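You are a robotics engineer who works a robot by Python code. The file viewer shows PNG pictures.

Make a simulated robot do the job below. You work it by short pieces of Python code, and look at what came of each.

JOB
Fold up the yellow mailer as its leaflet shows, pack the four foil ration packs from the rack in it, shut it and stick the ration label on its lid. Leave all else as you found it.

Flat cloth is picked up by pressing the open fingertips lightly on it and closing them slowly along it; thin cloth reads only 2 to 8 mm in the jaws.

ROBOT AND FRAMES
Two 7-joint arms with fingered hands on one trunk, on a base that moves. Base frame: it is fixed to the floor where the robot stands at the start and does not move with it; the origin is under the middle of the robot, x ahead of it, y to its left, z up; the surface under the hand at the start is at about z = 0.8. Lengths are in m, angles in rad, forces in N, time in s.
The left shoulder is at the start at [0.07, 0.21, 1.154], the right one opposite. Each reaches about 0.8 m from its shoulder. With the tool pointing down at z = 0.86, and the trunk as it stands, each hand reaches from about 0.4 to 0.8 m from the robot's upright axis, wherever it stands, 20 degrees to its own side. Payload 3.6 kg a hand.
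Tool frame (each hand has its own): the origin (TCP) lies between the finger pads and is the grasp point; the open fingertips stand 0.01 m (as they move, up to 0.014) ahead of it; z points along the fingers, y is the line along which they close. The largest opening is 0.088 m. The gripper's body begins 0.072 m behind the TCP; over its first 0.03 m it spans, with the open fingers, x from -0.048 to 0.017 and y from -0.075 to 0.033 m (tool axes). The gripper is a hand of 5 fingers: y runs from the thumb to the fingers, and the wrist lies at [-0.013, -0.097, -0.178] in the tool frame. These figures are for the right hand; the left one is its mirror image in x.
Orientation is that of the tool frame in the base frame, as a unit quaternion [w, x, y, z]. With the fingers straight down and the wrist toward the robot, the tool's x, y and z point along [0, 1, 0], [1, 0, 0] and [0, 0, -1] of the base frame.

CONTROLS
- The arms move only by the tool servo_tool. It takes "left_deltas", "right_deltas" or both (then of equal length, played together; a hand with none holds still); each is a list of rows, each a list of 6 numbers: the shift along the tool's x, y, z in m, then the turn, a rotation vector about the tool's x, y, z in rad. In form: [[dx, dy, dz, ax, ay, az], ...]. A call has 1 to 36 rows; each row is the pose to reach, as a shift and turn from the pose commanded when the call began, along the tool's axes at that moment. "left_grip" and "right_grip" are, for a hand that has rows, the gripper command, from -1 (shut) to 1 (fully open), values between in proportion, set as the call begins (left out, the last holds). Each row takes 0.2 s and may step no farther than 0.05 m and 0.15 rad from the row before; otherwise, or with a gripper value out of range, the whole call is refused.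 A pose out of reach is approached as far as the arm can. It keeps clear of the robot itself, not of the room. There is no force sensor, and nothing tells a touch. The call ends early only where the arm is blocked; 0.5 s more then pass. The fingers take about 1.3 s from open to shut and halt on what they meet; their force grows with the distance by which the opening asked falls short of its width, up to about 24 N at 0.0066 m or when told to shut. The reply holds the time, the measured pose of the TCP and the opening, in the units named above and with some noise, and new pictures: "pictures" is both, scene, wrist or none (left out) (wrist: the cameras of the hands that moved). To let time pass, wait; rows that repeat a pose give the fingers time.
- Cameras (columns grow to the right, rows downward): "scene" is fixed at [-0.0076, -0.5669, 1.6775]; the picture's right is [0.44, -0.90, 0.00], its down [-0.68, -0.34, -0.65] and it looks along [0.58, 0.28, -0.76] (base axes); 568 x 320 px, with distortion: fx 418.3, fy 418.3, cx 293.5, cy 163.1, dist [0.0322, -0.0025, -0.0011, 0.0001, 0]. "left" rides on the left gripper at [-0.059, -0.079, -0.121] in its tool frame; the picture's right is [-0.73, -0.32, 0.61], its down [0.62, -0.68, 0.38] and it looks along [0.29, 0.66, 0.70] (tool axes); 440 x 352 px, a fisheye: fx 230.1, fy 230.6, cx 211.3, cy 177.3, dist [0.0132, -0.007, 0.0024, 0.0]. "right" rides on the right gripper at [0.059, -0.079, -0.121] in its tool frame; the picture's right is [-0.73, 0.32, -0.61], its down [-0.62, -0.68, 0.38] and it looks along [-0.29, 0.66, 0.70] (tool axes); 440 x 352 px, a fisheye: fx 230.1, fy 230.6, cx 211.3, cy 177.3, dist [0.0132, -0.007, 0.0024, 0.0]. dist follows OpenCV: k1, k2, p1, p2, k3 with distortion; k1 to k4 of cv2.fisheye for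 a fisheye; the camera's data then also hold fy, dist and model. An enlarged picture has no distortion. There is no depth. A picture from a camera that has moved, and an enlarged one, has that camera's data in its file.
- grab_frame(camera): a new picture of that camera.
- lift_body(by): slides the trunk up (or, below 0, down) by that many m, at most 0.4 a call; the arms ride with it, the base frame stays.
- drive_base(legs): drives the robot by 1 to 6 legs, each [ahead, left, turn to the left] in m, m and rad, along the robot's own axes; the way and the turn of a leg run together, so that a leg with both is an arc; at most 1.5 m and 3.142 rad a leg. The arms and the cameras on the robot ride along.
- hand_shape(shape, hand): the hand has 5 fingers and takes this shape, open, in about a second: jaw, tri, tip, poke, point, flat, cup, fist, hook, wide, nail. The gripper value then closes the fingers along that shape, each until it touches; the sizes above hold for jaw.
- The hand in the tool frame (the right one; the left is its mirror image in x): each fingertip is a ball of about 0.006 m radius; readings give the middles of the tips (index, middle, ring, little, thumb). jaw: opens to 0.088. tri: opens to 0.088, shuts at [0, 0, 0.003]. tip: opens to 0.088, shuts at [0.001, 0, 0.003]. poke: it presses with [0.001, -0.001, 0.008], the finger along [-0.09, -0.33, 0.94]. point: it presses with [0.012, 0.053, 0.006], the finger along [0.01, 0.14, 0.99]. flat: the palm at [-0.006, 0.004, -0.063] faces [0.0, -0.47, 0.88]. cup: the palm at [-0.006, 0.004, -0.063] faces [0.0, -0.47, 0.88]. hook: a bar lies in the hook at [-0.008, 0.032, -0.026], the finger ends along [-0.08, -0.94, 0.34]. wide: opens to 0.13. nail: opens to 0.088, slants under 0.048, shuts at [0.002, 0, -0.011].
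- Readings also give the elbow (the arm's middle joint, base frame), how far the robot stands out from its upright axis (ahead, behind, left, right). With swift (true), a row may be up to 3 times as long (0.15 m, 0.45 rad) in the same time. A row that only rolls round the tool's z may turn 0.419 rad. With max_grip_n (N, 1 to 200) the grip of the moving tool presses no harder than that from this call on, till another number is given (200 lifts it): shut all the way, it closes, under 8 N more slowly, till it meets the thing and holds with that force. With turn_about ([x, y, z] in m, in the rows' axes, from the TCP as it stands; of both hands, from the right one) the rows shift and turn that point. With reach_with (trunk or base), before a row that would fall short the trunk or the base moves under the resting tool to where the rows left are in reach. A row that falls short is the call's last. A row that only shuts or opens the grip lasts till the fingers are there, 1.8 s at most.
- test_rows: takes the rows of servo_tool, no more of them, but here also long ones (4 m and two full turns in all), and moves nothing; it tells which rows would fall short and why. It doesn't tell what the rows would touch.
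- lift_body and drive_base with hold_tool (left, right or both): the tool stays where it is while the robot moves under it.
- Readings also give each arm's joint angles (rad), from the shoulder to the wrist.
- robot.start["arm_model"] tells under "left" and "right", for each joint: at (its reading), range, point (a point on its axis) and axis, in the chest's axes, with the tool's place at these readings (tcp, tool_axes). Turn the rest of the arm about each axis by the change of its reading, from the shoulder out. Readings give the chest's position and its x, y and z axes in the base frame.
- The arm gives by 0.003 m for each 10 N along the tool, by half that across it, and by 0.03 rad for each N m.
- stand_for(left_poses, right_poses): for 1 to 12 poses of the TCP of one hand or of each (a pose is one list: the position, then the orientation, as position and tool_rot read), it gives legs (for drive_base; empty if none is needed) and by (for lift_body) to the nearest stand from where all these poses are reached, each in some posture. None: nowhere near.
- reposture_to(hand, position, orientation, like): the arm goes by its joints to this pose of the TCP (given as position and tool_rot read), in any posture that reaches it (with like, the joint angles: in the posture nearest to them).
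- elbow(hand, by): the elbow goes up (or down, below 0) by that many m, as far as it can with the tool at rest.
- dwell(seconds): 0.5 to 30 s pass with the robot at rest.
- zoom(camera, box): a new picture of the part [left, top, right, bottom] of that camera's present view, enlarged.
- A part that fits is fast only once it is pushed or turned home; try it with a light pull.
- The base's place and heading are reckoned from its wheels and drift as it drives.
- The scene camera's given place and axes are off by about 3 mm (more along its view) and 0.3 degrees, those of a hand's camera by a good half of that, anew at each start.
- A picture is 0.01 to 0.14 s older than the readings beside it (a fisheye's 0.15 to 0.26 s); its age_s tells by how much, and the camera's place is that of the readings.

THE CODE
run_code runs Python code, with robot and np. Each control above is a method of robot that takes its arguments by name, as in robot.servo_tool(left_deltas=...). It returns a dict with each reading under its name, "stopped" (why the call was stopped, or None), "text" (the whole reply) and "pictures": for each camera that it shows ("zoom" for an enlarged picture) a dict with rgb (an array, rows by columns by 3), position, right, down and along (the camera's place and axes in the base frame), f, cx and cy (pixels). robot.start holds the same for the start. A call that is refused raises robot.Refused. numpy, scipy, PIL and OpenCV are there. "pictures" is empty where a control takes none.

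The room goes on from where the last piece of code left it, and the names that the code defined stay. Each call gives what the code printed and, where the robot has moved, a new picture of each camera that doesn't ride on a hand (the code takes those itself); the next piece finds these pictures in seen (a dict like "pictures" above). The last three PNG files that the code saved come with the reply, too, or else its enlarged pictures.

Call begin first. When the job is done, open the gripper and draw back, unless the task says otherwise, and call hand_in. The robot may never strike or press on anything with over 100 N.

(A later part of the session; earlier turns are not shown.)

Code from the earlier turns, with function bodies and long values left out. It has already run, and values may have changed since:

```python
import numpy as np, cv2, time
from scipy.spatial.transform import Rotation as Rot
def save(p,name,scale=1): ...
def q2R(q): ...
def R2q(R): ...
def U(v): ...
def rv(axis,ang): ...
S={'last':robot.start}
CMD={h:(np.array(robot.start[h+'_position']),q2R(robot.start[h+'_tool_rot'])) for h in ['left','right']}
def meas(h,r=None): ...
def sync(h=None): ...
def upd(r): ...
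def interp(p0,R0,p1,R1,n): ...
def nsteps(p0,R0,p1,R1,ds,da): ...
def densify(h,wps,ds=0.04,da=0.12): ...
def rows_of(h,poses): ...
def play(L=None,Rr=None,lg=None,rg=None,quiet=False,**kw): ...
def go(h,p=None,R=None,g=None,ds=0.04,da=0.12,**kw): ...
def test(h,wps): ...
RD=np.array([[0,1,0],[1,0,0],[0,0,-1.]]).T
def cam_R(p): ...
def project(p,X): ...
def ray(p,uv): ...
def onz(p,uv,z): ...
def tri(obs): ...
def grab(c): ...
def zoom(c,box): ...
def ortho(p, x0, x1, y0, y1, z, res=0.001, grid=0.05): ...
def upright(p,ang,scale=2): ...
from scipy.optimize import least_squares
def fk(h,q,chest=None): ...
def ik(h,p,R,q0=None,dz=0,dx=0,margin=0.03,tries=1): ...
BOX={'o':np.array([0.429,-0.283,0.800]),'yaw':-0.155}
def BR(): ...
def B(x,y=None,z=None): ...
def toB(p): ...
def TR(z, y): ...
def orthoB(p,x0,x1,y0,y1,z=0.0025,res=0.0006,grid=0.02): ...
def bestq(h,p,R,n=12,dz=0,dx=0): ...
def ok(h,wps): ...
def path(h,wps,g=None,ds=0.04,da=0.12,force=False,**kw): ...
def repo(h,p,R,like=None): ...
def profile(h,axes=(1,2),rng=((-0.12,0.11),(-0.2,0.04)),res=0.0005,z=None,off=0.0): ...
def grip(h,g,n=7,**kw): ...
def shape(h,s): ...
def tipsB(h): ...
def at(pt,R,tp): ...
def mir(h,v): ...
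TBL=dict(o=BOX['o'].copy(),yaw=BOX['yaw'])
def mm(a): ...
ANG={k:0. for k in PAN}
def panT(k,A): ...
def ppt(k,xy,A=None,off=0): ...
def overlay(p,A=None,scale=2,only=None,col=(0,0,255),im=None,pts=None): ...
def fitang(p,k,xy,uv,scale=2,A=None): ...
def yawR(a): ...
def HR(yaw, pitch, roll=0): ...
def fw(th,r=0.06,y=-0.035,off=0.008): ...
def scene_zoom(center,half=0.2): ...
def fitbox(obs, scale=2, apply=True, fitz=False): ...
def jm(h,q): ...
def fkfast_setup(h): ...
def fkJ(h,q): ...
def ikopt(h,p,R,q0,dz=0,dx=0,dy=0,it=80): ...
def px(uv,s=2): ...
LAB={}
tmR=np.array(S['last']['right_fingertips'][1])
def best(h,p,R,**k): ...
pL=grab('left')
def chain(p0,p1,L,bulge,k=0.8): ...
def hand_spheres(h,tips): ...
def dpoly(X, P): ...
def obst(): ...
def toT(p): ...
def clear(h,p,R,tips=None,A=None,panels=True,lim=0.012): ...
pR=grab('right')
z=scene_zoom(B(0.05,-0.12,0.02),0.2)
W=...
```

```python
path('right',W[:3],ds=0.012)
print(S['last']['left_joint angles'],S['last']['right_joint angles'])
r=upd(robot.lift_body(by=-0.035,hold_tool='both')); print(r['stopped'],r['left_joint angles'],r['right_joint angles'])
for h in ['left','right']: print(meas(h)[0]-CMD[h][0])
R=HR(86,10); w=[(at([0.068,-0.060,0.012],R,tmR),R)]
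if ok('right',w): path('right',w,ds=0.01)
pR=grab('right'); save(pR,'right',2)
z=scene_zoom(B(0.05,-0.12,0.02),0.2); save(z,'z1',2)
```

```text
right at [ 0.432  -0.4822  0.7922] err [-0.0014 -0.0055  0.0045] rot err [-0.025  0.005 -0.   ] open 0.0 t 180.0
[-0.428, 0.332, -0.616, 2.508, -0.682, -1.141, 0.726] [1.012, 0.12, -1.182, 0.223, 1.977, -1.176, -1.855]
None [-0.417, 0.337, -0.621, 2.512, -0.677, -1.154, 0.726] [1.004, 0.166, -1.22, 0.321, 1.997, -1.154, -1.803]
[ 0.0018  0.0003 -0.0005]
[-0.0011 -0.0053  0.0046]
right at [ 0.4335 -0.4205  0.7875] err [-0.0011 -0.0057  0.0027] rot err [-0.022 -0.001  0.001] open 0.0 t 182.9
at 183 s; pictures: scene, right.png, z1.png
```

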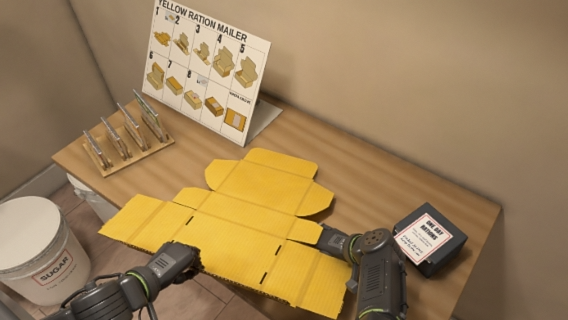

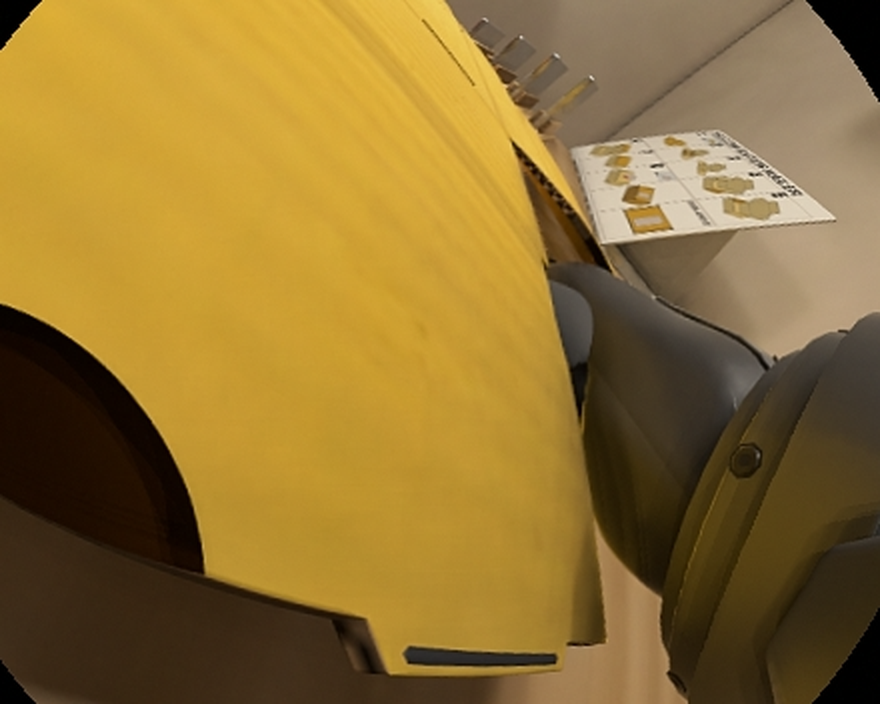

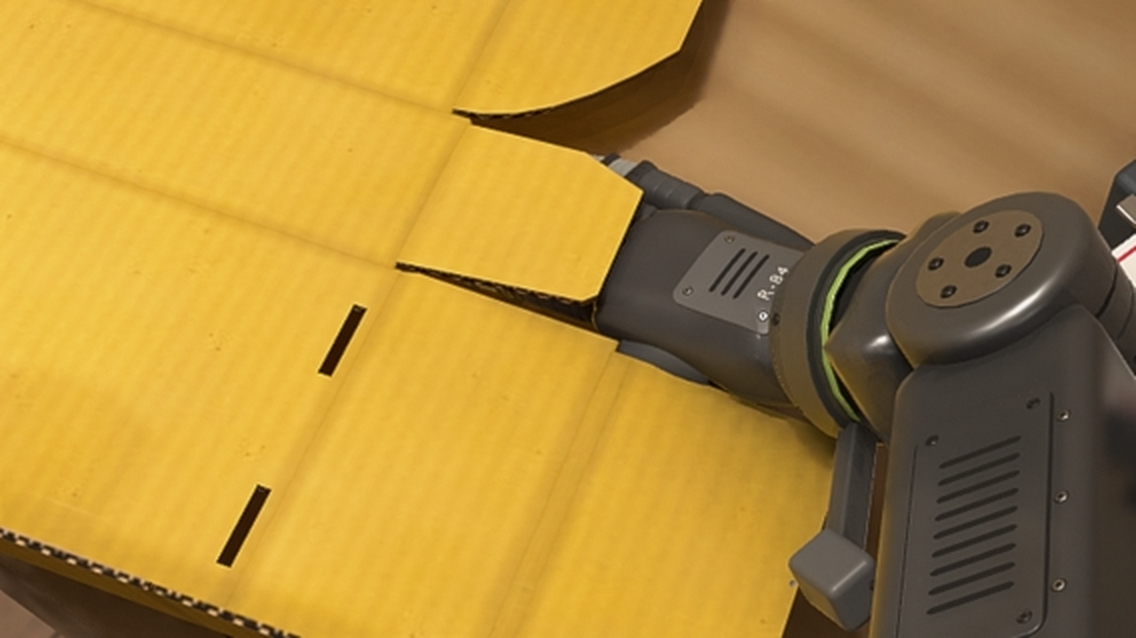

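```python
print(S['last']['text'][-600:])
z=scene_zoom(B(0.08,0.05,0.02),0.36); save(orthoB(z,-0.2,0.34,-0.32,0.36,z=0.003),'o1'); save(grab('left'),'left',2)
print(tipsB('right'))
```

```text
e: flat
right_fingertips: [[0.0092, 0.0811, -0.0201], [-0.0094, 0.0885, -0.0161], [-0.0276, 0.0827, -0.02], [-0.0466, 0.0636, -0.0296], [0.0349, 0.0473, -0.0386]]
right_joint angles: [0.937, 0.19, -1.218, 0.571, 1.941, -0.99, -1.602]
right_elbow: [0.1561, -0.5779, 1.0793]
right joints allow a turn about the tool's z of: [0.524, 0.0]
trunk travel left (down, up): [-0.788, 0.152]
robot x, y, heading: [-0.1278, -0.2917, -0.148]
stands out: [0.625, 0.267, 0.368, 0.313]
chest position: [-0.1232, -0.2921, 1.2534]
chest axes: [[0.989, -0.1479, -0.002], [0.1479, 0.989, -0.0001], [0.002, -0.0002, 1.0]]
[[ 0.0492 -0.0692  0.0197]
 [ 0.0683 -0.0625  0.017 ]
 [ 0.086  -0.0701  0.02  ]
 [ 0.1036 -0.0917  0.0267]
 [ 0.021  -0.1035  0.0327]]
at 183 s; pictures: o1.png, left.png
```

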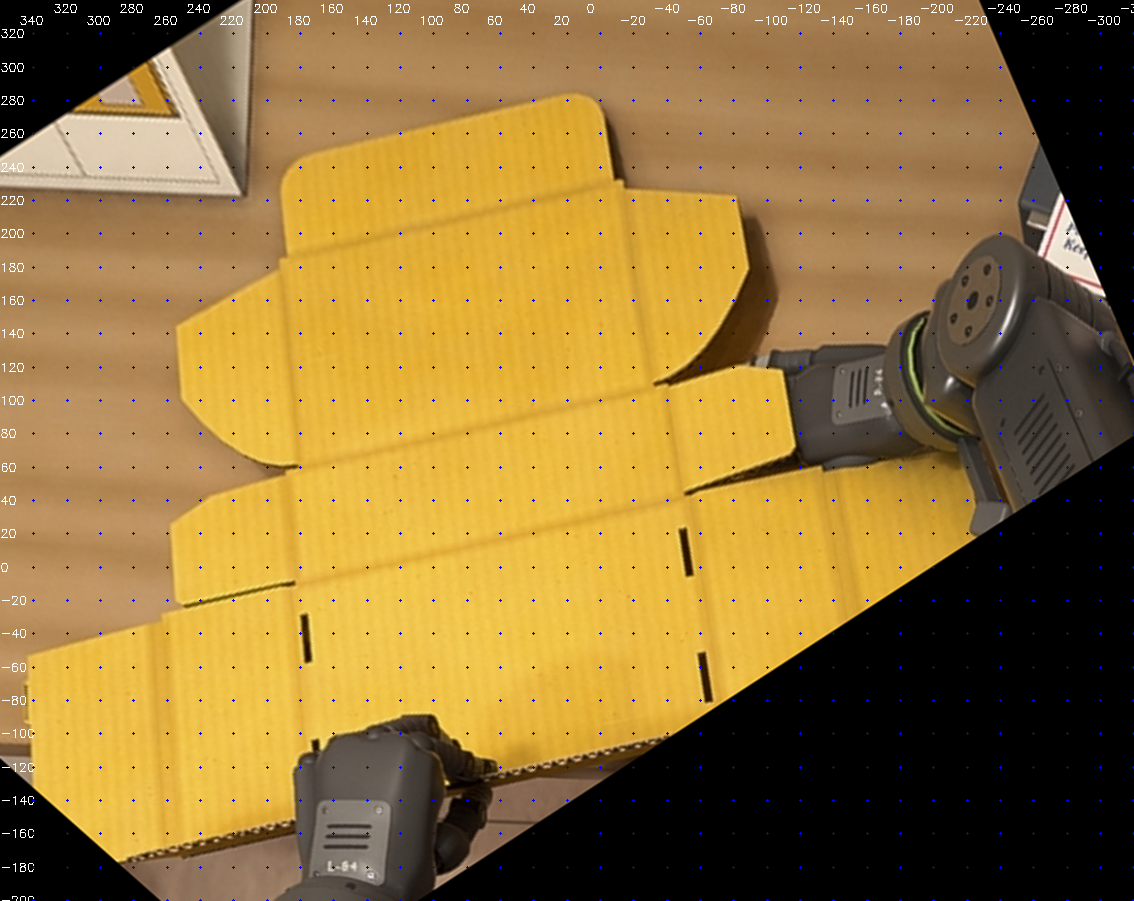

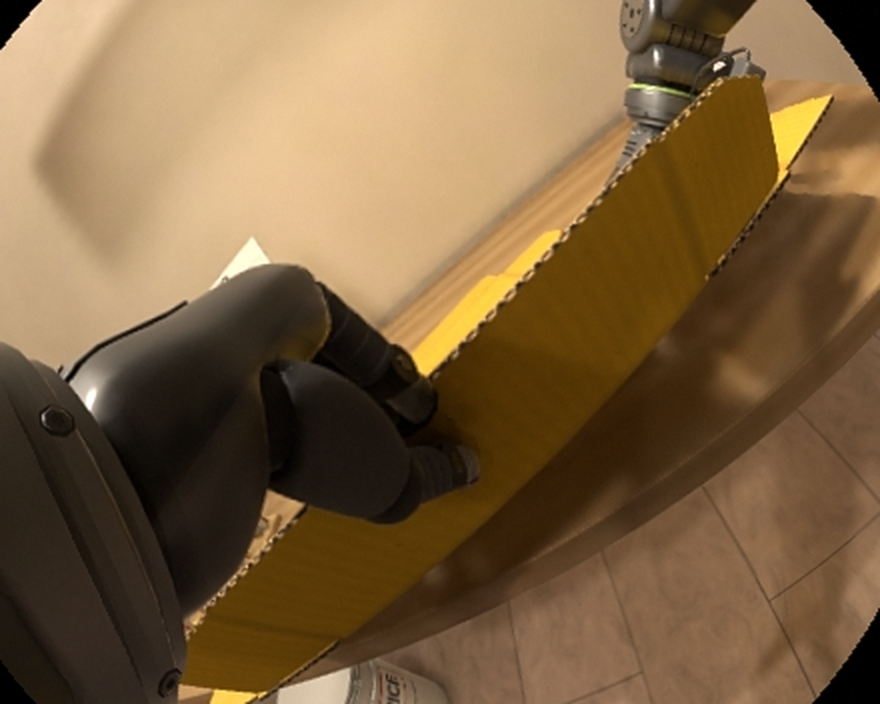

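```python
sync('right')
go('left',B(-0.165,0.0,0.135),HR(-16,24),ds=0.005,da=0.03)
z=scene_zoom(B(0.08,0.05,0.02),0.36); save(orthoB(z,-0.2,0.34,-0.32,0.36,z=0.003),'o1'); save(grab('right'),'right',2)
```

```text
left at [ 0.2362 -0.2499  0.9323] err [ 0.0018 -0.0013 -0.0027] rot err [0.001 0.006 0.003] open 0.0003 t 186.4
at 187 s; pictures: scene, o1.png, right.png
```

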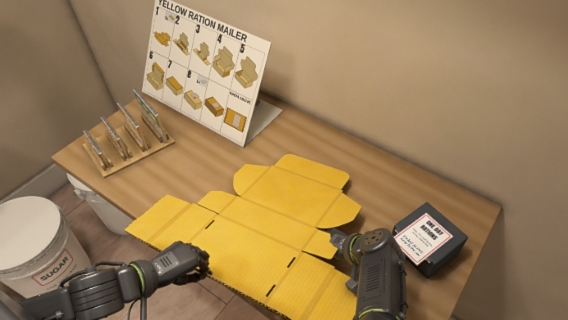

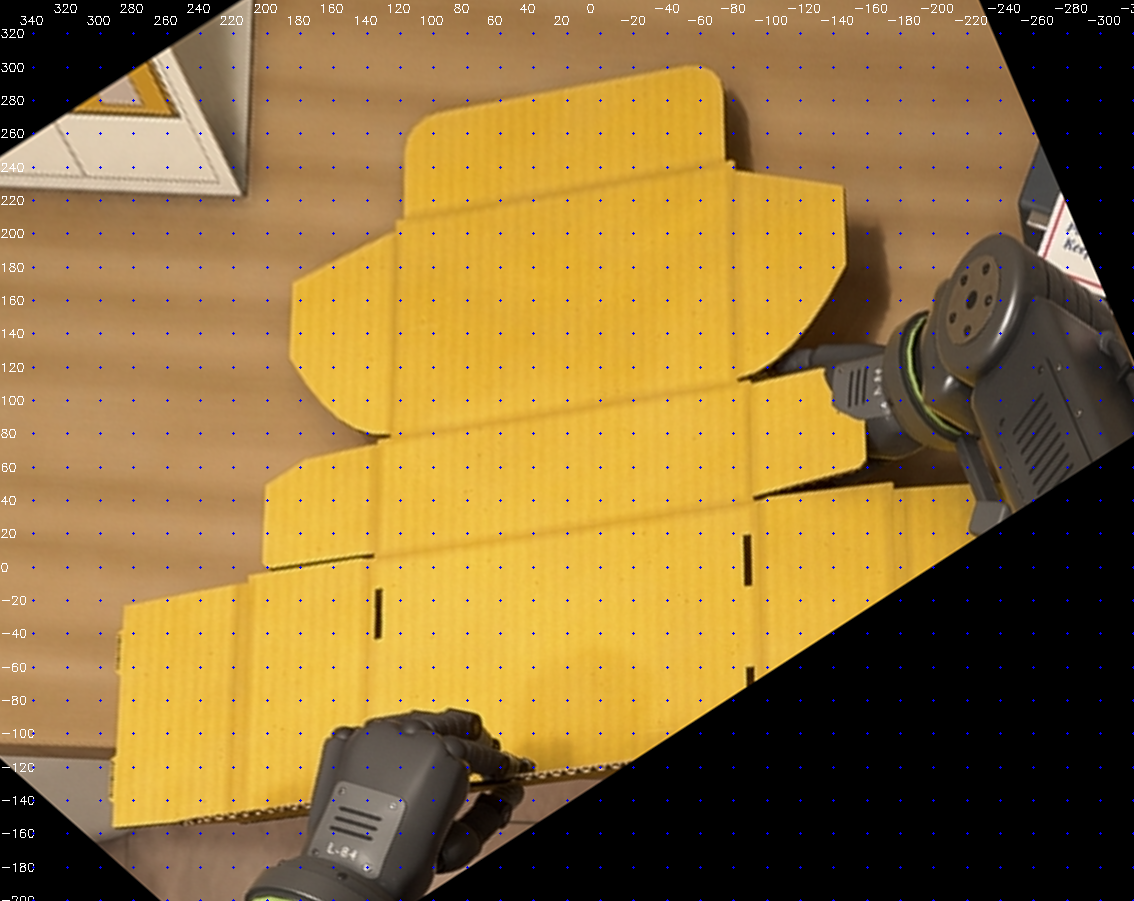

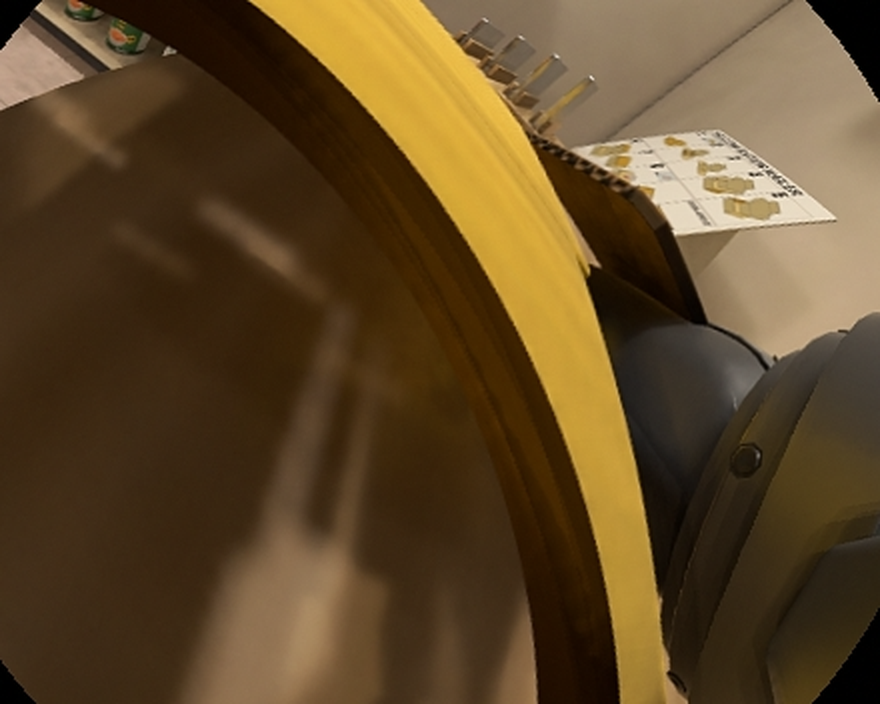

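```python
path('left',[(B(-0.165,0.0,0.09),HR(-14,20)),(B(-0.165,0.0,0.05),HR(-12,16))],ds=0.008)
grip('left',0.0)
go('left',B(-0.175,0.0,0.125),HR(-20,20),ds=0.02)
pL=grab('left'); save(pL,'left',2); save(grab('right'),'right',2)
```

```text
left at [ 0.2376 -0.2486  0.8504] err [0.0032 0.     0.0004] rot err [-0.003  0.001  0.003] open 0.0003 t 189.5
left at [ 0.2373 -0.2486  0.8501] err [0.0029 0.     0.0001] rot err [-0.001 -0.001  0.   ] open 0.0428 t 192.4
left hand would fall short: row 1 (row 1: joint 4 at its end (1 is at the shoulder); short by 0.004 m and 0.0 rad; the last pose is in reach with the trunk moved by 0.05 m; with reach_with the robot looks for a place from which the rows are in reach)
Traceback (most recent call last):
  File "code49", line 4, in <module>
    go('left',B(-0.175,0.0,0.125),HR(-20,20),ds=0.02)
    ~~^^^^^^^^^^^^^^^^^^^^^^^^^^^^^^^^^^^^^^^^^^^^^^^
  File "code3", line 54, in go
    return path(h,[(p,R)],g,ds,da,**kw)
  File "code12", line 8, in path
    if not force and not ok(h,wps): raise RuntimeError('not reachable')
                                    ^^^^^^^^^^^^^^^^^^^^^^^^^^^^^^^^^^^
RuntimeError: not reachable
at 192 s; pictures: scene
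```

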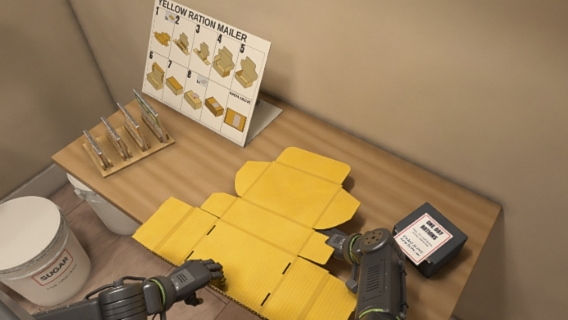

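```python
_play=play
def play(L=None,Rr=None,lg=None,rg=None,quiet=False,**kw):
    r=_play(L,Rr,lg,rg,quiet,**kw)
    for l in r['text'].split('\n'):
        if 'out of reach' in l or 'short' in l: print('!!',l); S['short']=True
    return r
path('left',[(B(-0.166,0.0,0.105),HR(-14,16))],ds=0.02)
path('left',[(B(-0.12,0.03,0.13),HR(-45,5)),(B(-0.07,0.04,0.11),HR(-80,0))],g=0.6)
pL=grab('left'); save(pL,'left',2); print(S['last']['left_joint angles'])
```

```text
left at [ 0.2331 -0.2498  0.9032] err [-0.0003 -0.0013 -0.0018] rot err [0.001 0.004 0.005] open 0.0428 t 193.6
left at [ 0.3327 -0.2193  0.9085] err [-0.0009  0.001  -0.0015] rot err [-0.004  0.002  0.   ] open 0.0715 t 196.3
[0.515, 0.789, -0.73, 1.883, 1.314, -1.196, -0.679]
at 196 s; pictures: scene, left.png
```

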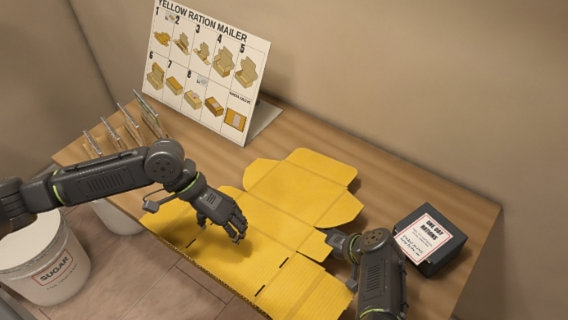

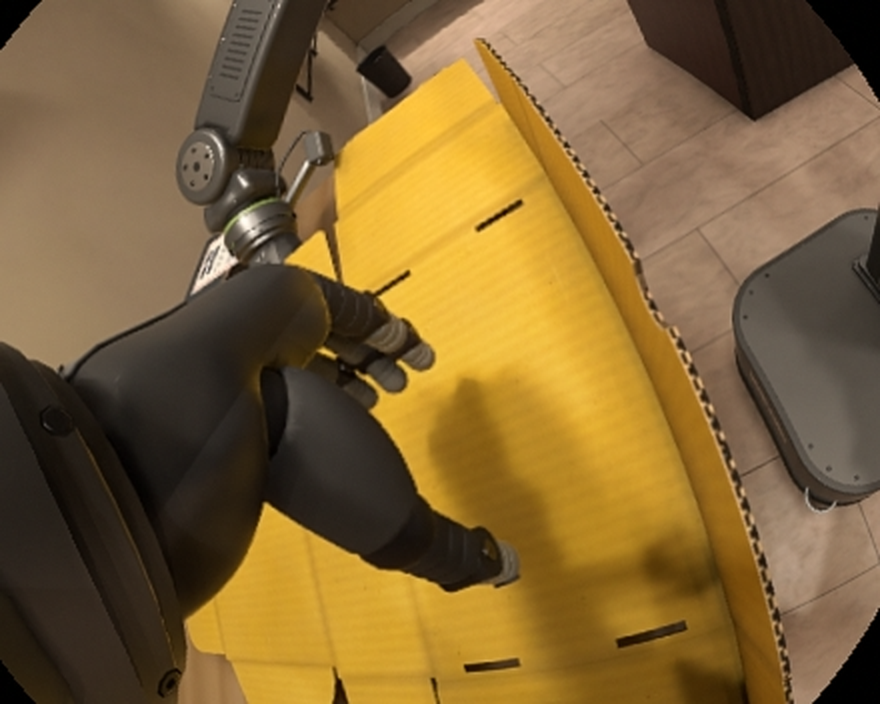

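```python
print(toB(onz(pL,[px((492,665)),px((652,634))],0.808)))
RH=HR(-84,0)
go('left',B(-0.085,0.03,0.045),RH,g=0.9,ds=0.02)
R=HR(86,10)
def both(lw,rw,n=None,ds=0.01,da=0.08,**kw):
    lw=[(np.array(p,float),CMD['left'][1] if R is None else R) for p,R in lw]; rw=[(np.array(p,float),CMD['right'][1] if R is None else R) for p,R in rw]
    assert len(lw)==len(rw)
    if not(ok('left',lw) and ok('right',rw)): raise RuntimeError('not reachable')
    L=[];Q=[];a=CMD['left'];b=CMD['right']
    for l,r_ in zip(lw,rw):
        k=n or max(nsteps(*a,*l,ds,da),nsteps(*b,*r_,ds,da)); L+=interp(*a,*l,k); Q+=interp(*b,*r_,k); a,b=l,r_
    return play(L=L,Rr=Q,**kw)
go('left',B(-0.085,0.03,0.028),ds=0.005)
both([(B(-0.085,0.03,0.009),RH)],[(at([0.078,-0.078,0.014],R,tmR),R)],ds=0.004)
pL=grab('left'); save(pL,'left',2); pR=grab('right'); save(pR,'right',2)
```

```text
[[-0.0097  0.1217  0.008 ]
 [-0.0933  0.1288  0.008 ]]
left at [ 0.3158 -0.2301  0.8437] err [-0.0017 -0.0017 -0.0013] rot err [-0.002  0.002 -0.   ] open 0.0801 t 197.6
left at [ 0.3183 -0.229   0.8291] err [ 0.0008 -0.0006  0.0011] rot err [-0.008 -0.002  0.002] open 0.0796 t 199.1
left at [ 0.32   -0.2294  0.8185] err [ 0.0025 -0.001   0.0095] rot err [-0.042 -0.014  0.004] open 0.0788 t 200.7
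right at [ 0.4413 -0.4326  0.7852] err [-0.0011  0.0013 -0.0016] rot err [-0.01  -0.005  0.001] open 0.0805 t 200.7
at 201 s; pictures: scene, left.png, right.png
```

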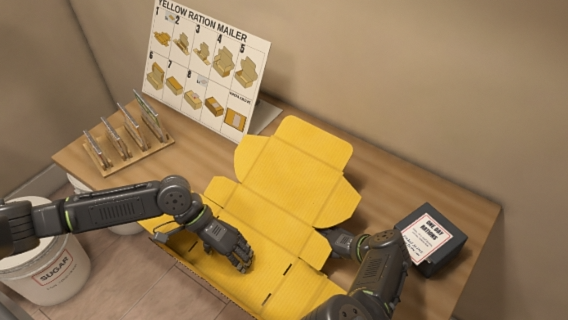

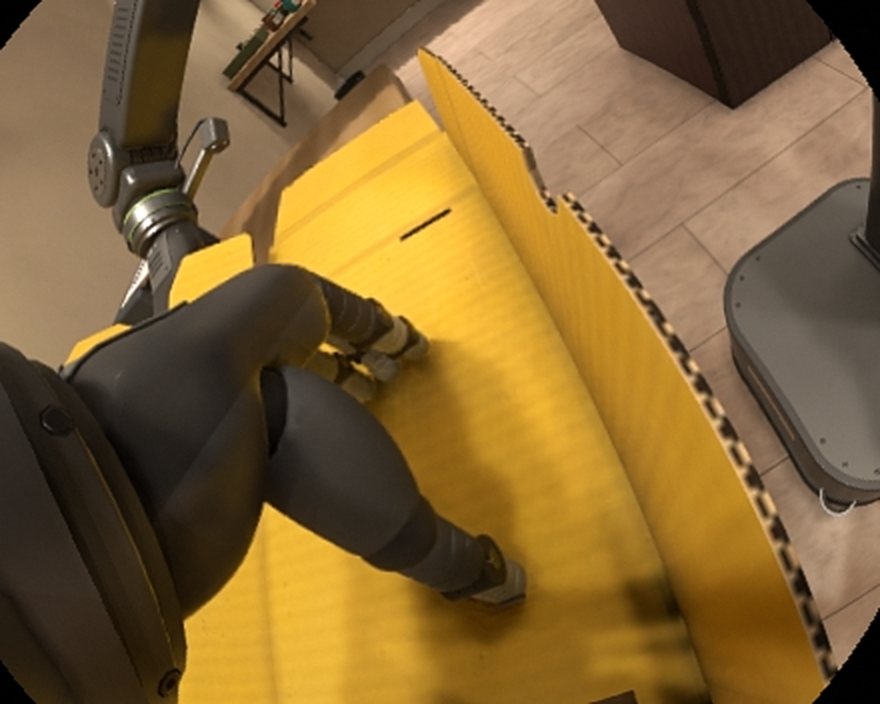

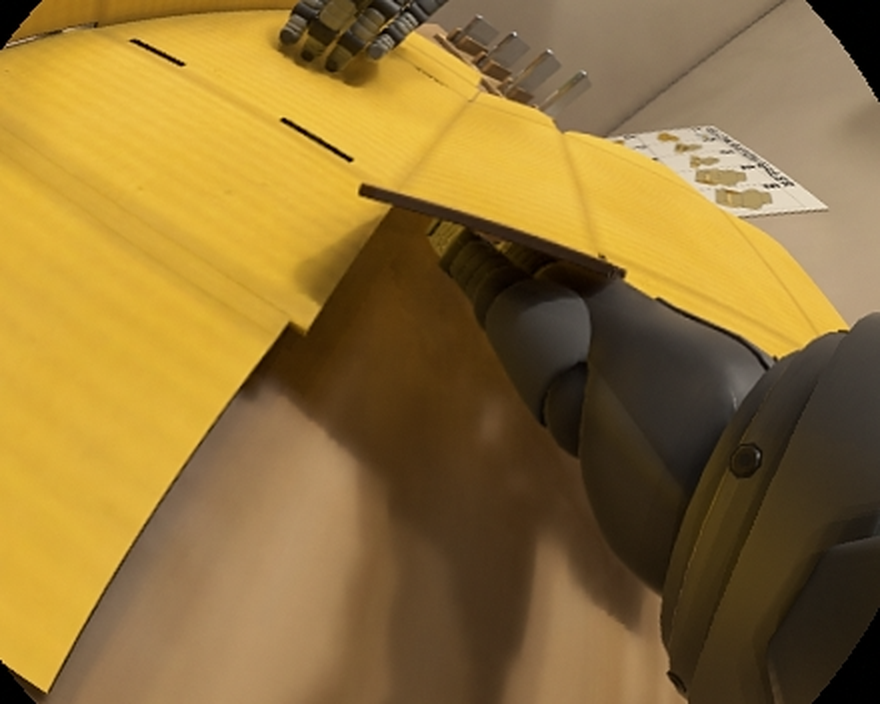

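```python
def fitfull(obs,angs=(),dof=(0,1,2,3,4,5),A0=None,scale=2):
    # obs: (pic,panel,xy mm,pixel[,scale])
    A=dict(ANG); A.update(A0 or {})
    def unpack(v):
        d=np.zeros(6); d[list(dof)]=v[:len(dof)]; a=dict(A); a.update({k:v[len(dof)+i] for i,k in enumerate(angs)}); return d,a
    def f(v):
        d,a=unpack(v); R=Rot.from_rotvec(np.radians(d[3:])).as_matrix()
        return np.concatenate([(project(o[0],B(R@ppt(o[1],mm(o[2]),a,0.001)+d[:3]/1000))[0]+0.5)*(o[4] if len(o)>4 else scale)-0.5-np.array(o[3]) for o in obs])
    s=least_squares(f,np.r_[np.zeros(len(dof)),[A[k] for k in angs]]); d,a=unpack(s.x)
    print('mm',d[:3].round(1),'deg',d[3:].round(1),{k:round(float(a[k]),1) for k in angs},'res',s.fun.round(0)); return d,a
def setbox(d): BOX['o']=B(d[0]/1000,d[1]/1000,0); BOX['yaw']+=np.radians(d[5])
d,a=fitfull([(pL,'base',(-40,-109),(426,224)),(pR,'base',(-40,-109),(158,52)),(pR,'base',(40,-109),(317,139)),(pR,'base',(40,109),(432,72)),(pR,'sR',(75,-190),(306,335)),(pR,'iR',(68,-270),(48,692)),(pL,'iR',(-68,-270),(416,100)),(pL,'eFR',(-130,-182),(420,49)),(pL,'F',(-148,-10),(527,143)),(pL,'F',(-148,10),(567,196)),(pR,'K',(149,104),(562,132)),(pR,'eKR',(80,-182),(362,187)),(pR,'eKR',(130,-182),(622,270))],angs=['F','K','sR','eKR'])
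print(tipsB('left'),tipsB('right'))
```

```text
mm [-58.   10.6   9.8] deg [-0.5 -9.  -2.5] {'F': 75.6, 'K': 20.7, 'sR': -2.6, 'eKR': 21.3} res [-3. -2. -2. -7.  3. -2.  1.  7. -2. -2. -1.  4.  3.  4.  3.  8.  4.  7. -4. -7. -0.  1.  7.  3. -9. -4.]
[[-0.0825 -0.0178  0.0171]
 [-0.0672 -0.016   0.0181]
 [-0.055  -0.0154  0.0202]
 [-0.042  -0.0119  0.0362]
 [-0.088   0.0767  0.0144]] [[ 0.0574 -0.0828  0.0167]
 [ 0.0775 -0.074   0.0157]
 [ 0.0952 -0.0816  0.0187]
 [ 0.1127 -0.1033  0.0252]
 [ 0.0316 -0.1153  0.0312]]
at 201 s; pictures: none, as the robot has not moved
```

```python
setbox(d); ANG['F']=77
print(tipsB('right'),toB(meas('left')[0]))
tt=np.array(S['last']['right_fingertips'][4])
def kw_(th,r=0.055,y=-0.10,off=0.008):
    t=np.radians(th); return np.array([0.075+r*np.cos(t)+off*np.sin(t),y,0.002+r*np.sin(t)-off*np.cos(t)])
WK=[]
for th,y,yw,pt in [(42,-0.118,86,10),(55,-0.11,85,8),(70,-0.103,84,5),(85,-0.10,83,3),(100,-0.10,82,0),(115,-0.10,82,0),(130,-0.1,82,0),(142,-0.1,82,0)]:
    R=HR(yw,pt); p=at(kw_(th,y=y),R,tt); WK.append((p,R))
    print(th,clear('right',p,R,A={'K':th}),'|',clear('left',*meas('left'),A={'K':th},lim=0.005),best('right',p,R)[1:3])
print(test('right',WK[:5]))
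```

```text
[[ 0.1194 -0.0883  0.0167]
 [ 0.1391 -0.0786  0.0157]
 [ 0.1571 -0.0854  0.0187]
 [ 0.1755 -0.1063  0.0252]
 [ 0.0951 -0.1219  0.0312]] [-0.0251  0.0177  0.0185]
42 table:middle11 K:thumb2 lid:index10 eKR:thumb-4 dR:index0 | base:thumb4 (np.float64(0.035596945563311985), np.float64(0.08797201747139499))
55 K:thumb0 eKR:thumb-3 dR:palm1 | base:thumb4 (np.float64(0.05342985495489463), np.float64(0.1793127109699457))
70 K:thumb0 lid:thumb12 eKR:thumb0 dR:palm4 | base:thumb4 (np.float64(2.4736965046896832e-14), np.float64(0.5815072971256686))
85 K:thumb0 lid:thumb11 eKR:thumb2 dR:thumb11 | base:thumb4 (np.float64(4.75098925995612e-16), np.float64(0.668291055386051))
100 K:thumb0 lid:thumb11 eKR:thumb2 | base:thumb4 (np.float64(5.623929632534478e-16), np.float64(0.720479069215684))
115 K:thumb0 lid:thumb12 eKR:thumb3 | base:thumb4 lid:wrist-24 tuck:wrist-20 dL:wrist-28 (np.float64(5.755936923587804e-16), np.float64(0.7644272528979438))
130 K:thumb0 eKR:thumb3 | base:thumb4 K:little1 lid:wrist-22 tuck:wrist-5 dL:wrist-14 (np.float64(2.5172027167143304e-16), np.float64(0.786667978575849))
142 K:thumb0 eKR:thumb4 | base:thumb4 K:little-7 lid:thumb-14 tuck:cam-17 dL:cam-4 (np.float64(7.509729928334257e-16), np.float64(0.7690117903864258))
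right hand would fall short: row 1 (row 1: the arm is stretched; short by 0.024 m and 0.035 rad; another posture of the arm reaches the last pose; with reach_with the robot looks for a place from which the rows are in reach)
right fingertips at the last pose, as now bent (base frame): [[0.43, -0.338, 0.839], [0.451, -0.334, 0.835], [0.468, -0.347, 0.839], [0.479, -0.37, 0.849], [0.398, -0.361, 0.858]]
at 201 s; pictures: scene
```

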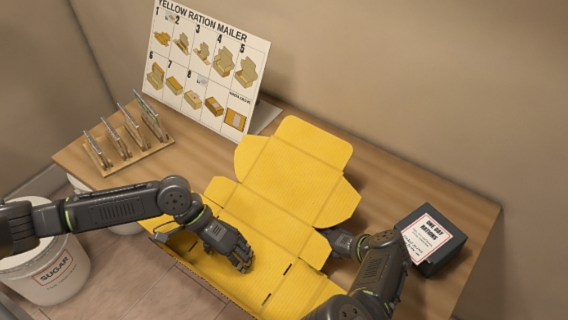

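```python
r=upd(robot.lift_body(by=-0.07,hold_tool='both')); print(r['stopped'],r['left_joint angles'],r['right_joint angles'])
for h in ['left','right']: print(meas(h)[0]-CMD[h][0])
path('right',WK[:3],ds=0.005)
print('left',meas('left')[0]-CMD['left'][0],Rot.from_matrix(meas('left')[1]@CMD['left'][1].T).as_rotvec())
pL=grab('left'); save(overlay(pL,{'K':70}),'left'); pR=grab('right'); save(overlay(pR,{'K':70}),'right')
```

```text
None [0.4, 0.709, -0.789, 1.695, 1.304, -1.03, -0.941] [1.002, 0.028, -1.152, 0.175, 1.998, -1.098, -1.838]
[ 0.0029 -0.0017  0.0095]
[-0.0003  0.0009 -0.0015]
right hand would fall short: row 1 (row 1: the arm is stretched; short by 0.023 m and 0.035 rad; another posture of the arm reaches the last pose; with reach_with the robot looks for a place from which the rows are in reach)
Traceback (most recent call last):
  File "code54", line 4, in <module>
    path('right',WK[:3],ds=0.005)
    ~~~~^^^^^^^^^^^^^^^^^^^^^^^^^
  File "code12", line 8, in path
    if not force and not ok(h,wps): raise RuntimeError('not reachable')
                                    ^^^^^^^^^^^^^^^^^^^^^^^^^^^^^^^^^^^
RuntimeError: not reachable
at 202 s; pictures: scene
```

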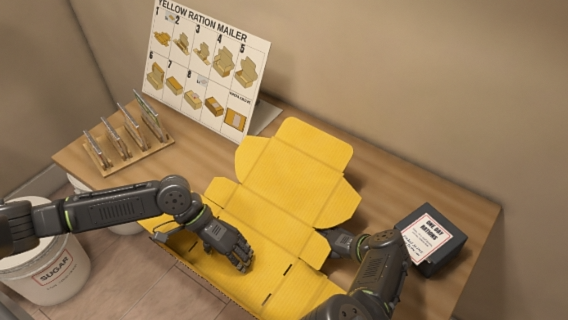

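```python
print(r['text'])
```

```text
time: 201.8
left_position: [0.3204, -0.2301, 0.8185]
left_tool_rot: [0.022, 1.0, -0.006, 0.009]
left_opening: 0.0809
left_shape: jaw
left_fingertips: [[-0.0053, 0.0468, 0.0033], [0.0092, 0.0469, 0.0047], [0.0235, 0.0476, 0.0008], [0.0359, 0.0461, -0.0153], [-0.0005, -0.0478, 0.0021]]
left_joint angles: [0.4, 0.709, -0.789, 1.695, 1.304, -1.03, -0.941]
left_elbow: [0.116, 0.0743, 1.0329]
right_position: [0.4421, -0.433, 0.7853]
right_tool_rot: [0.013, 0.096, 0.992, 0.08]
right_opening: 0.0001
right_shape: flat
right_fingertips: [[0.0098, 0.0818, -0.0223], [-0.0094, 0.0885, -0.0161], [-0.0276, 0.0827, -0.02], [-0.0466, 0.0636, -0.0296], [0.0338, 0.0463, -0.0383]]
right_joint angles: [1.002, 0.028, -1.152, 0.175, 1.998, -1.098, -1.838]
right_elbow: [0.178, -0.5297, 1.0975]
right hand out of reach, approached as far as the arm can: row 1
trunk travel left (down, up): [-0.788, 0.152]
robot x, y, heading: [-0.1278, -0.2916, -0.148]
stands out: [0.636, 0.267, 0.474, 0.273]
chest position: [-0.1234, -0.2913, 1.2522]
chest axes: [[0.989, -0.1478, -0.0014], [0.1478, 0.989, -0.0008], [0.0015, 0.0006, 1.0]]
at 202 s; pictures: none, as the robot has not moved
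```

```python
W=[]
for T_,yw,pt in [((0.103,-0.122,0.038),85,6),((0.106,-0.114,0.048),83,3),((0.10,-0.105,0.052),82,2)]:
    R=HR(yw,pt); W.append((at(T_,R,tt),R)); print(clear('right',*W[-1],A={'K':60}))
path('right',W,ds=0.004,da=0.03)
print('left',meas('left')[0]-CMD['left'][0],Rot.from_matrix(meas('left')[1]@CMD['left'][1].T).as_rotvec(),S['last']['right_joint angles'])
pL=grab('left'); save(overlay(pL,{'K':70}),'left'); pR=grab('right'); save(overlay(pR,{'K':70}),'right')
```

```text
K:thumb5 eKR:thumb-5 dR:index11
K:thumb-3 eKR:thumb-7 dR:palm-1
K:thumb-5 lid:index3 eKR:thumb-5 dR:palm-11
right at [ 0.4417 -0.4252  0.8127] err [ 0.0001 -0.0005  0.0013] rot err [ 0.003 -0.001 -0.006] open 0.0001 t 205.5
left [-0.001  -0.0008  0.0034] [-0.016  -0.0019  0.0019] [1.011, 0.288, -1.37, 0.817, 1.827, -0.867, -1.215]
at 206 s; pictures: scene, left.png, right.png
```

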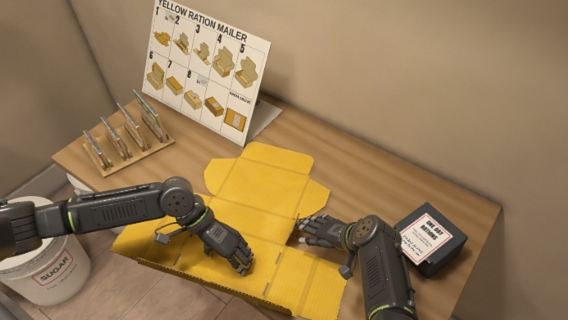

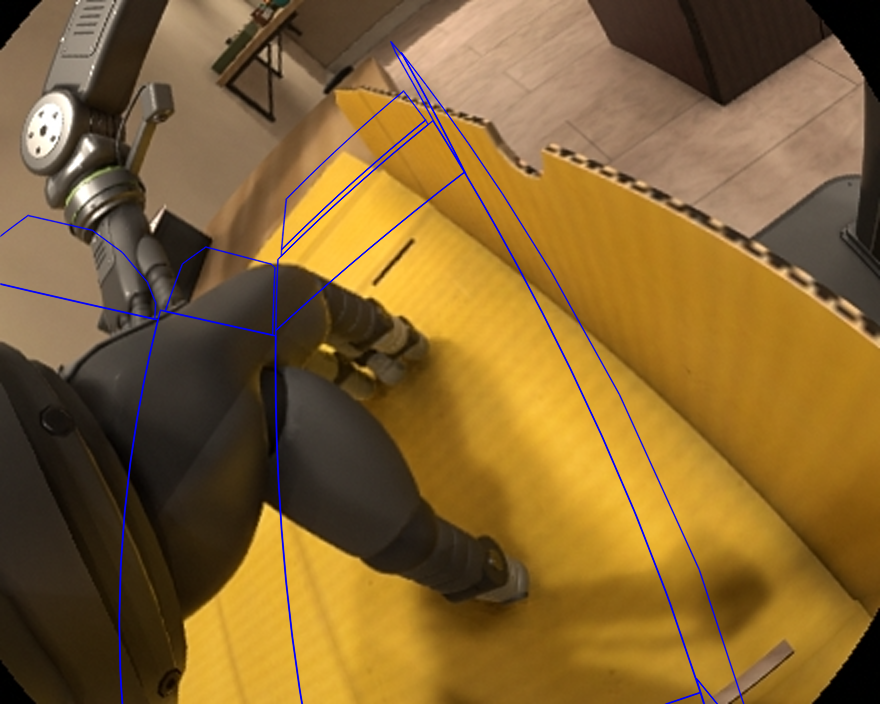

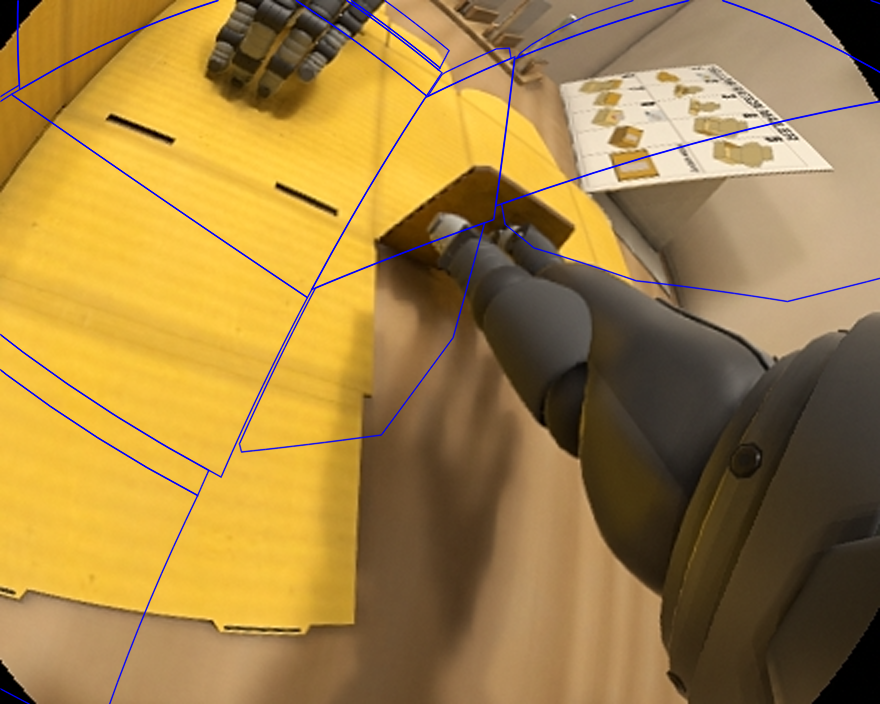

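```python
R=HR(80,0)
path('right',[(at((0.09,-0.16,0.06),R,tt),R),(at((0.03,-0.19,0.15),R,tt),R)],ds=0.015)
pL=grab('left'); save(pL,'left',2); pR=grab('right'); save(pR,'right',2)
z=scene_zoom(B(0.1,0.05,0.02),0.36); save(orthoB(z,-0.2,0.38,-0.32,0.36,z=0.003),'o1')
```

```text
right at [ 0.3549 -0.4974  0.9123] err [-0.0014  0.0016  0.0013] rot err [-0.002  0.    -0.005] open 0.0001 t 208.6
at 209 s; pictures: scene, left.png, right.png, o1.png
```

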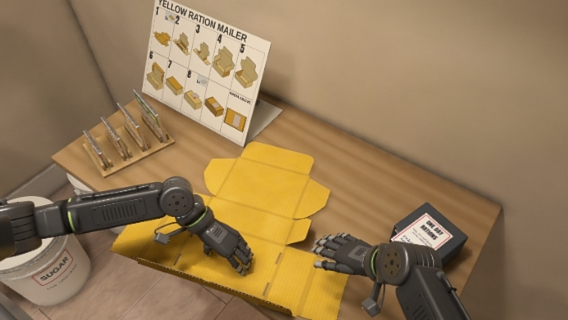

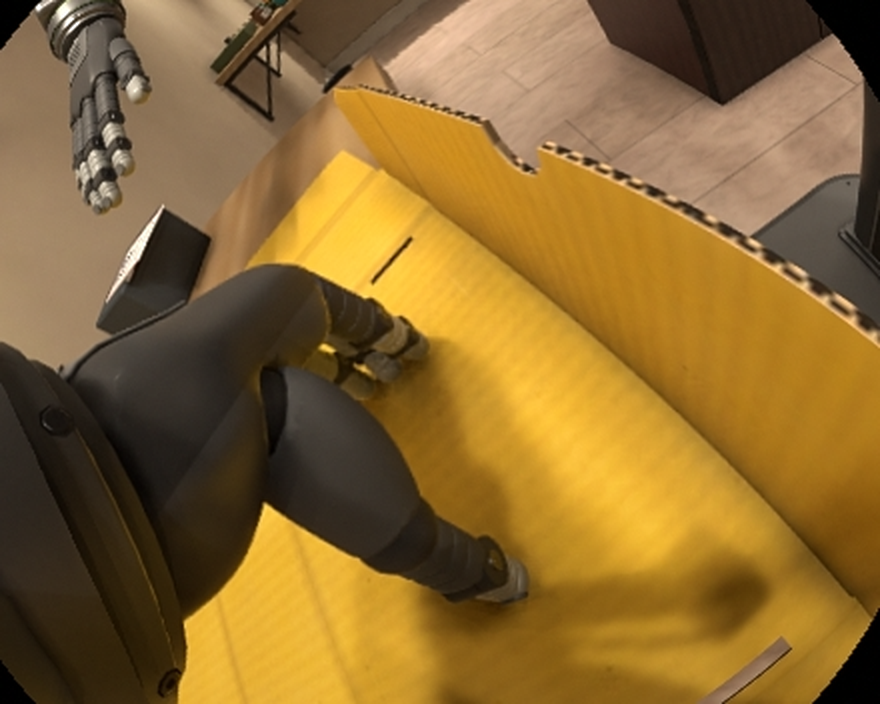

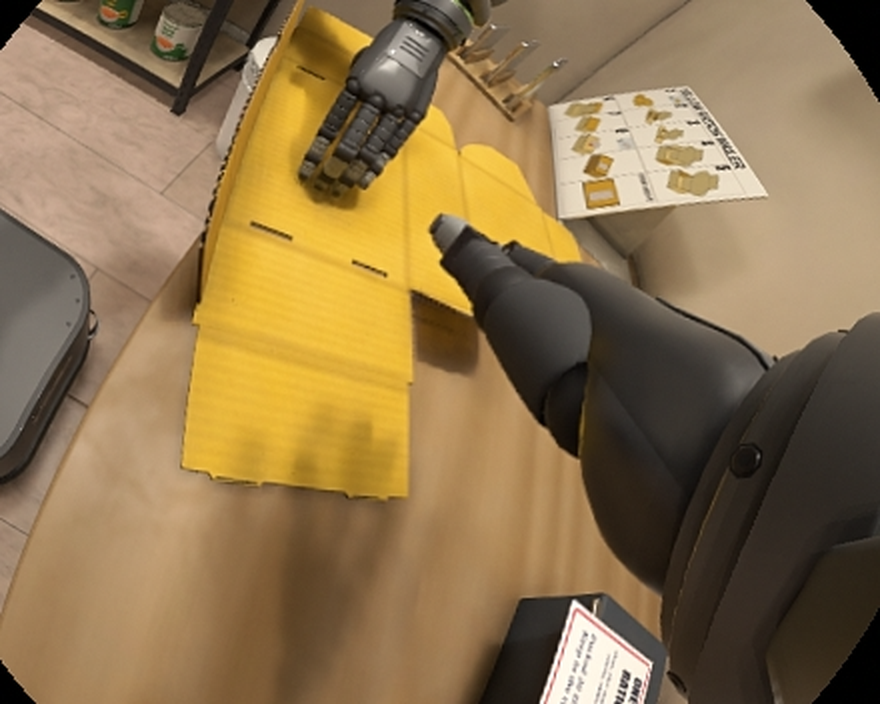

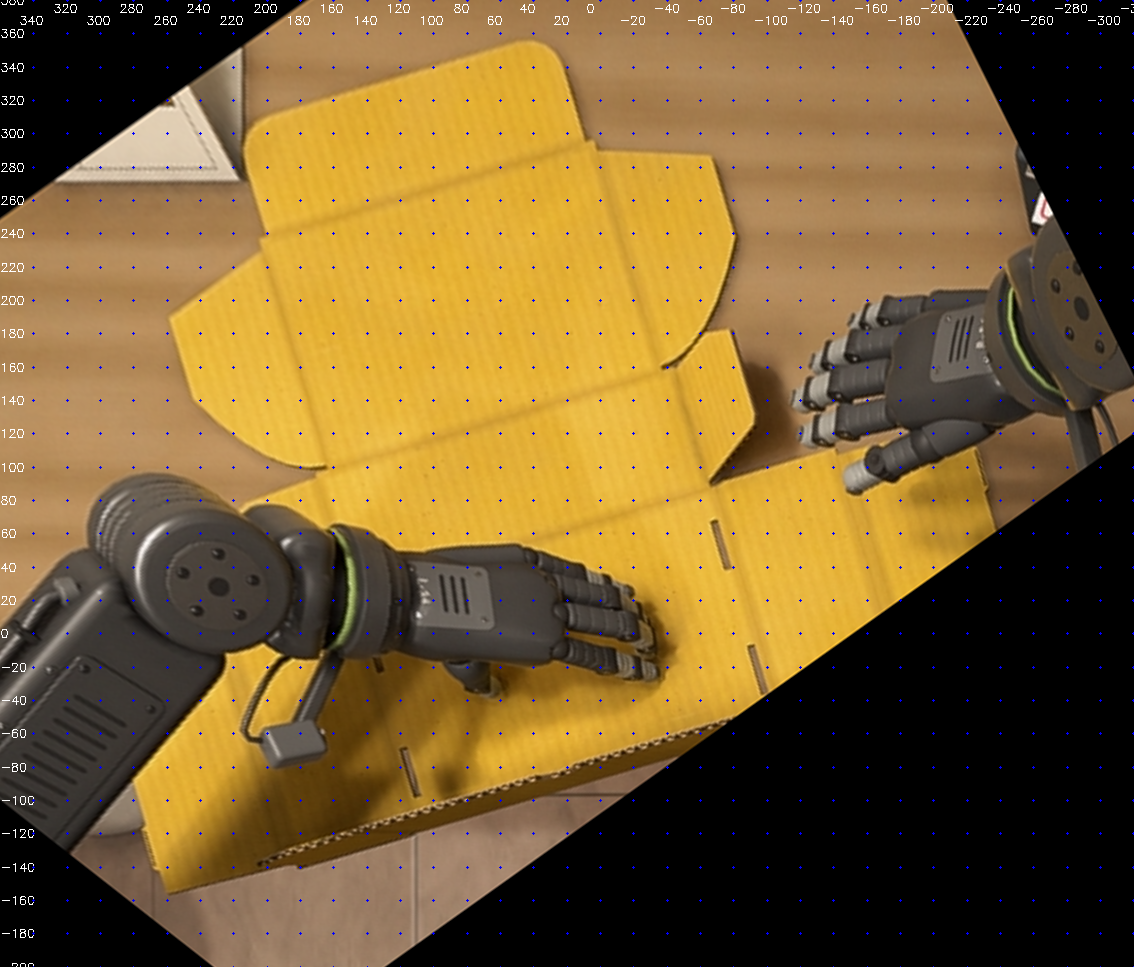

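```python
d,a=fitfull([(pL,'base',(-40,-109),(392,260)),(pR,'base',(-40,-109),(271,231)),(pR,'base',(40,-109),(369,268)),(pR,'base',(-40,109),(311,72)),(pR,'sR',(75,-190),(413,383)),(pR,'iR',(68,-270),(408,497)),(pR,'iR',(-68,-270),(182,467)),(pL,'iR',(-68,-270),(343,152)),(pL,'F',(-148,-10),(487,121)),(pL,'F',(-148,10),(545,146)),(pR,'K',(149,104),(460,153))],angs=['F','K'],dof=(0,1,5))
setbox(d); ANG.update(F=a['F'],K=a['K'],eKR=40)
print('box in table frame',toT(BOX['o']),np.degrees(BOX['yaw']-TBL['yaw']),'robot',toT(S['last']['chest position']))
print({k:toT(v).round(3) for k,v in LAB.items()})
def T_(x,y,z): return TBL['o']+rv([0,0,1],TBL['yaw'])@np.array([x,y,z],float)
def HT(yaw,pitch,roll=0): return rv([0,0,1],TBL['yaw'])@yawR(yaw)@rv([0,1,0],-np.radians(pitch))@rv([1,0,0],np.radians(roll))@RD
for h in ['left','right']:
    print(h,best(h,B(-0.087,0,0.05),HR(0,16))[1:3],best(h,B(-0.1,0,0.11),HR(0,16))[1:3],best(h,T_(-0.155,0.09,0.07),HT(-30,16))[1:3])
```

```text
mm [-15.7  24.    0. ] deg [ 0.   0.  16.9] {'F': 76.9, 'K': 2.9} res [ 0. -1. -1. -1.  2.  1. -1. -0.  0. -2.  1.  1. -0. -0. -1. -1.  4.  4. -3. -3.  0.  0.]
box in table frame [-0.1015  0.0394  0.    ] 16.349586851043185 robot [-0.5405 -0.097   0.452 ]
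{'TL': array([ 0.225, -0.29 ,  0.072]), 'TR': array([ 0.201, -0.362,  0.073]), 'BL': array([ 0.116, -0.255,  0.072]), 'BR': array([ 0.094, -0.327,  0.072]), 'sBL': array([ 0.257, -0.279,  0.07 ]), 'sFL': array([ 0.154, -0.245,  0.068]), 'sBR': array([ 0.22 , -0.39 ,  0.071]), 'bFL': array([ 0.157, -0.246, -0.004]), 'bFR': array([ 0.119, -0.357, -0.002])}
left (np.float64(1.8875832159447664e-16), np.float64(0.13506088731610877)) (np.float64(2.0955000055363631e-16), np.float64(0.03795300211833763)) (np.float64(3.387999773988765e-16), np.float64(0.28866425396179274))
right (np.float64(3.98609107286759e-16), np.float64(0.12910815638854278)) (np.float64(0.02215444990615228), np.float64(0.0)) (np.float64(0.3243280800884975), np.float64(0.0))
at 209 s; pictures: none, as the robot has not moved
```

```python
go('right',T_(-0.05,-0.36,0.2),HT(70,0))
go('left',CMD['left'][0]+[0,0,0.11],ds=0.02); sync('left')
r=upd(robot.lift_body(by=0.05)); sync()
w=[(B(-0.06,0.0,0.14),HR(-45,10)),(B(-0.098,0,0.11),HR(-5,18)),(B(-0.087,0,0.05),HR(-5,16))]
print(test('left',w+[(T_(-0.16,0.07,0.065),HT(-22,16))]))
path('left',w[:2],g=0.0)
save(overlay(grab('left')),'left')
```

```text
right at [ 0.3199 -0.6261  1.0021] err [0.0004 0.0011 0.0021] rot err [-0.005 -0.005 -0.005] open 0.0001 t 211.1
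left at [ 0.3192 -0.2286  0.9184] err [ 0.0017 -0.0002 -0.0006] rot err [0.    0.004 0.002] open 0.0799 t 212.9
every row is in reach
left fingertips at the last pose, as now bent (base frame): [[0.315, -0.213, 0.874], [0.323, -0.201, 0.874], [0.329, -0.189, 0.876], [0.331, -0.174, 0.891], [0.238, -0.161, 0.85]]
left at [ 0.2334 -0.2372  0.9097] err [ 0.0003  0.0002 -0.0003] rot err [ 0.004 -0.003 -0.005] open 0.0435 t 218.4
at 218 s; pictures: scene, left.png
```

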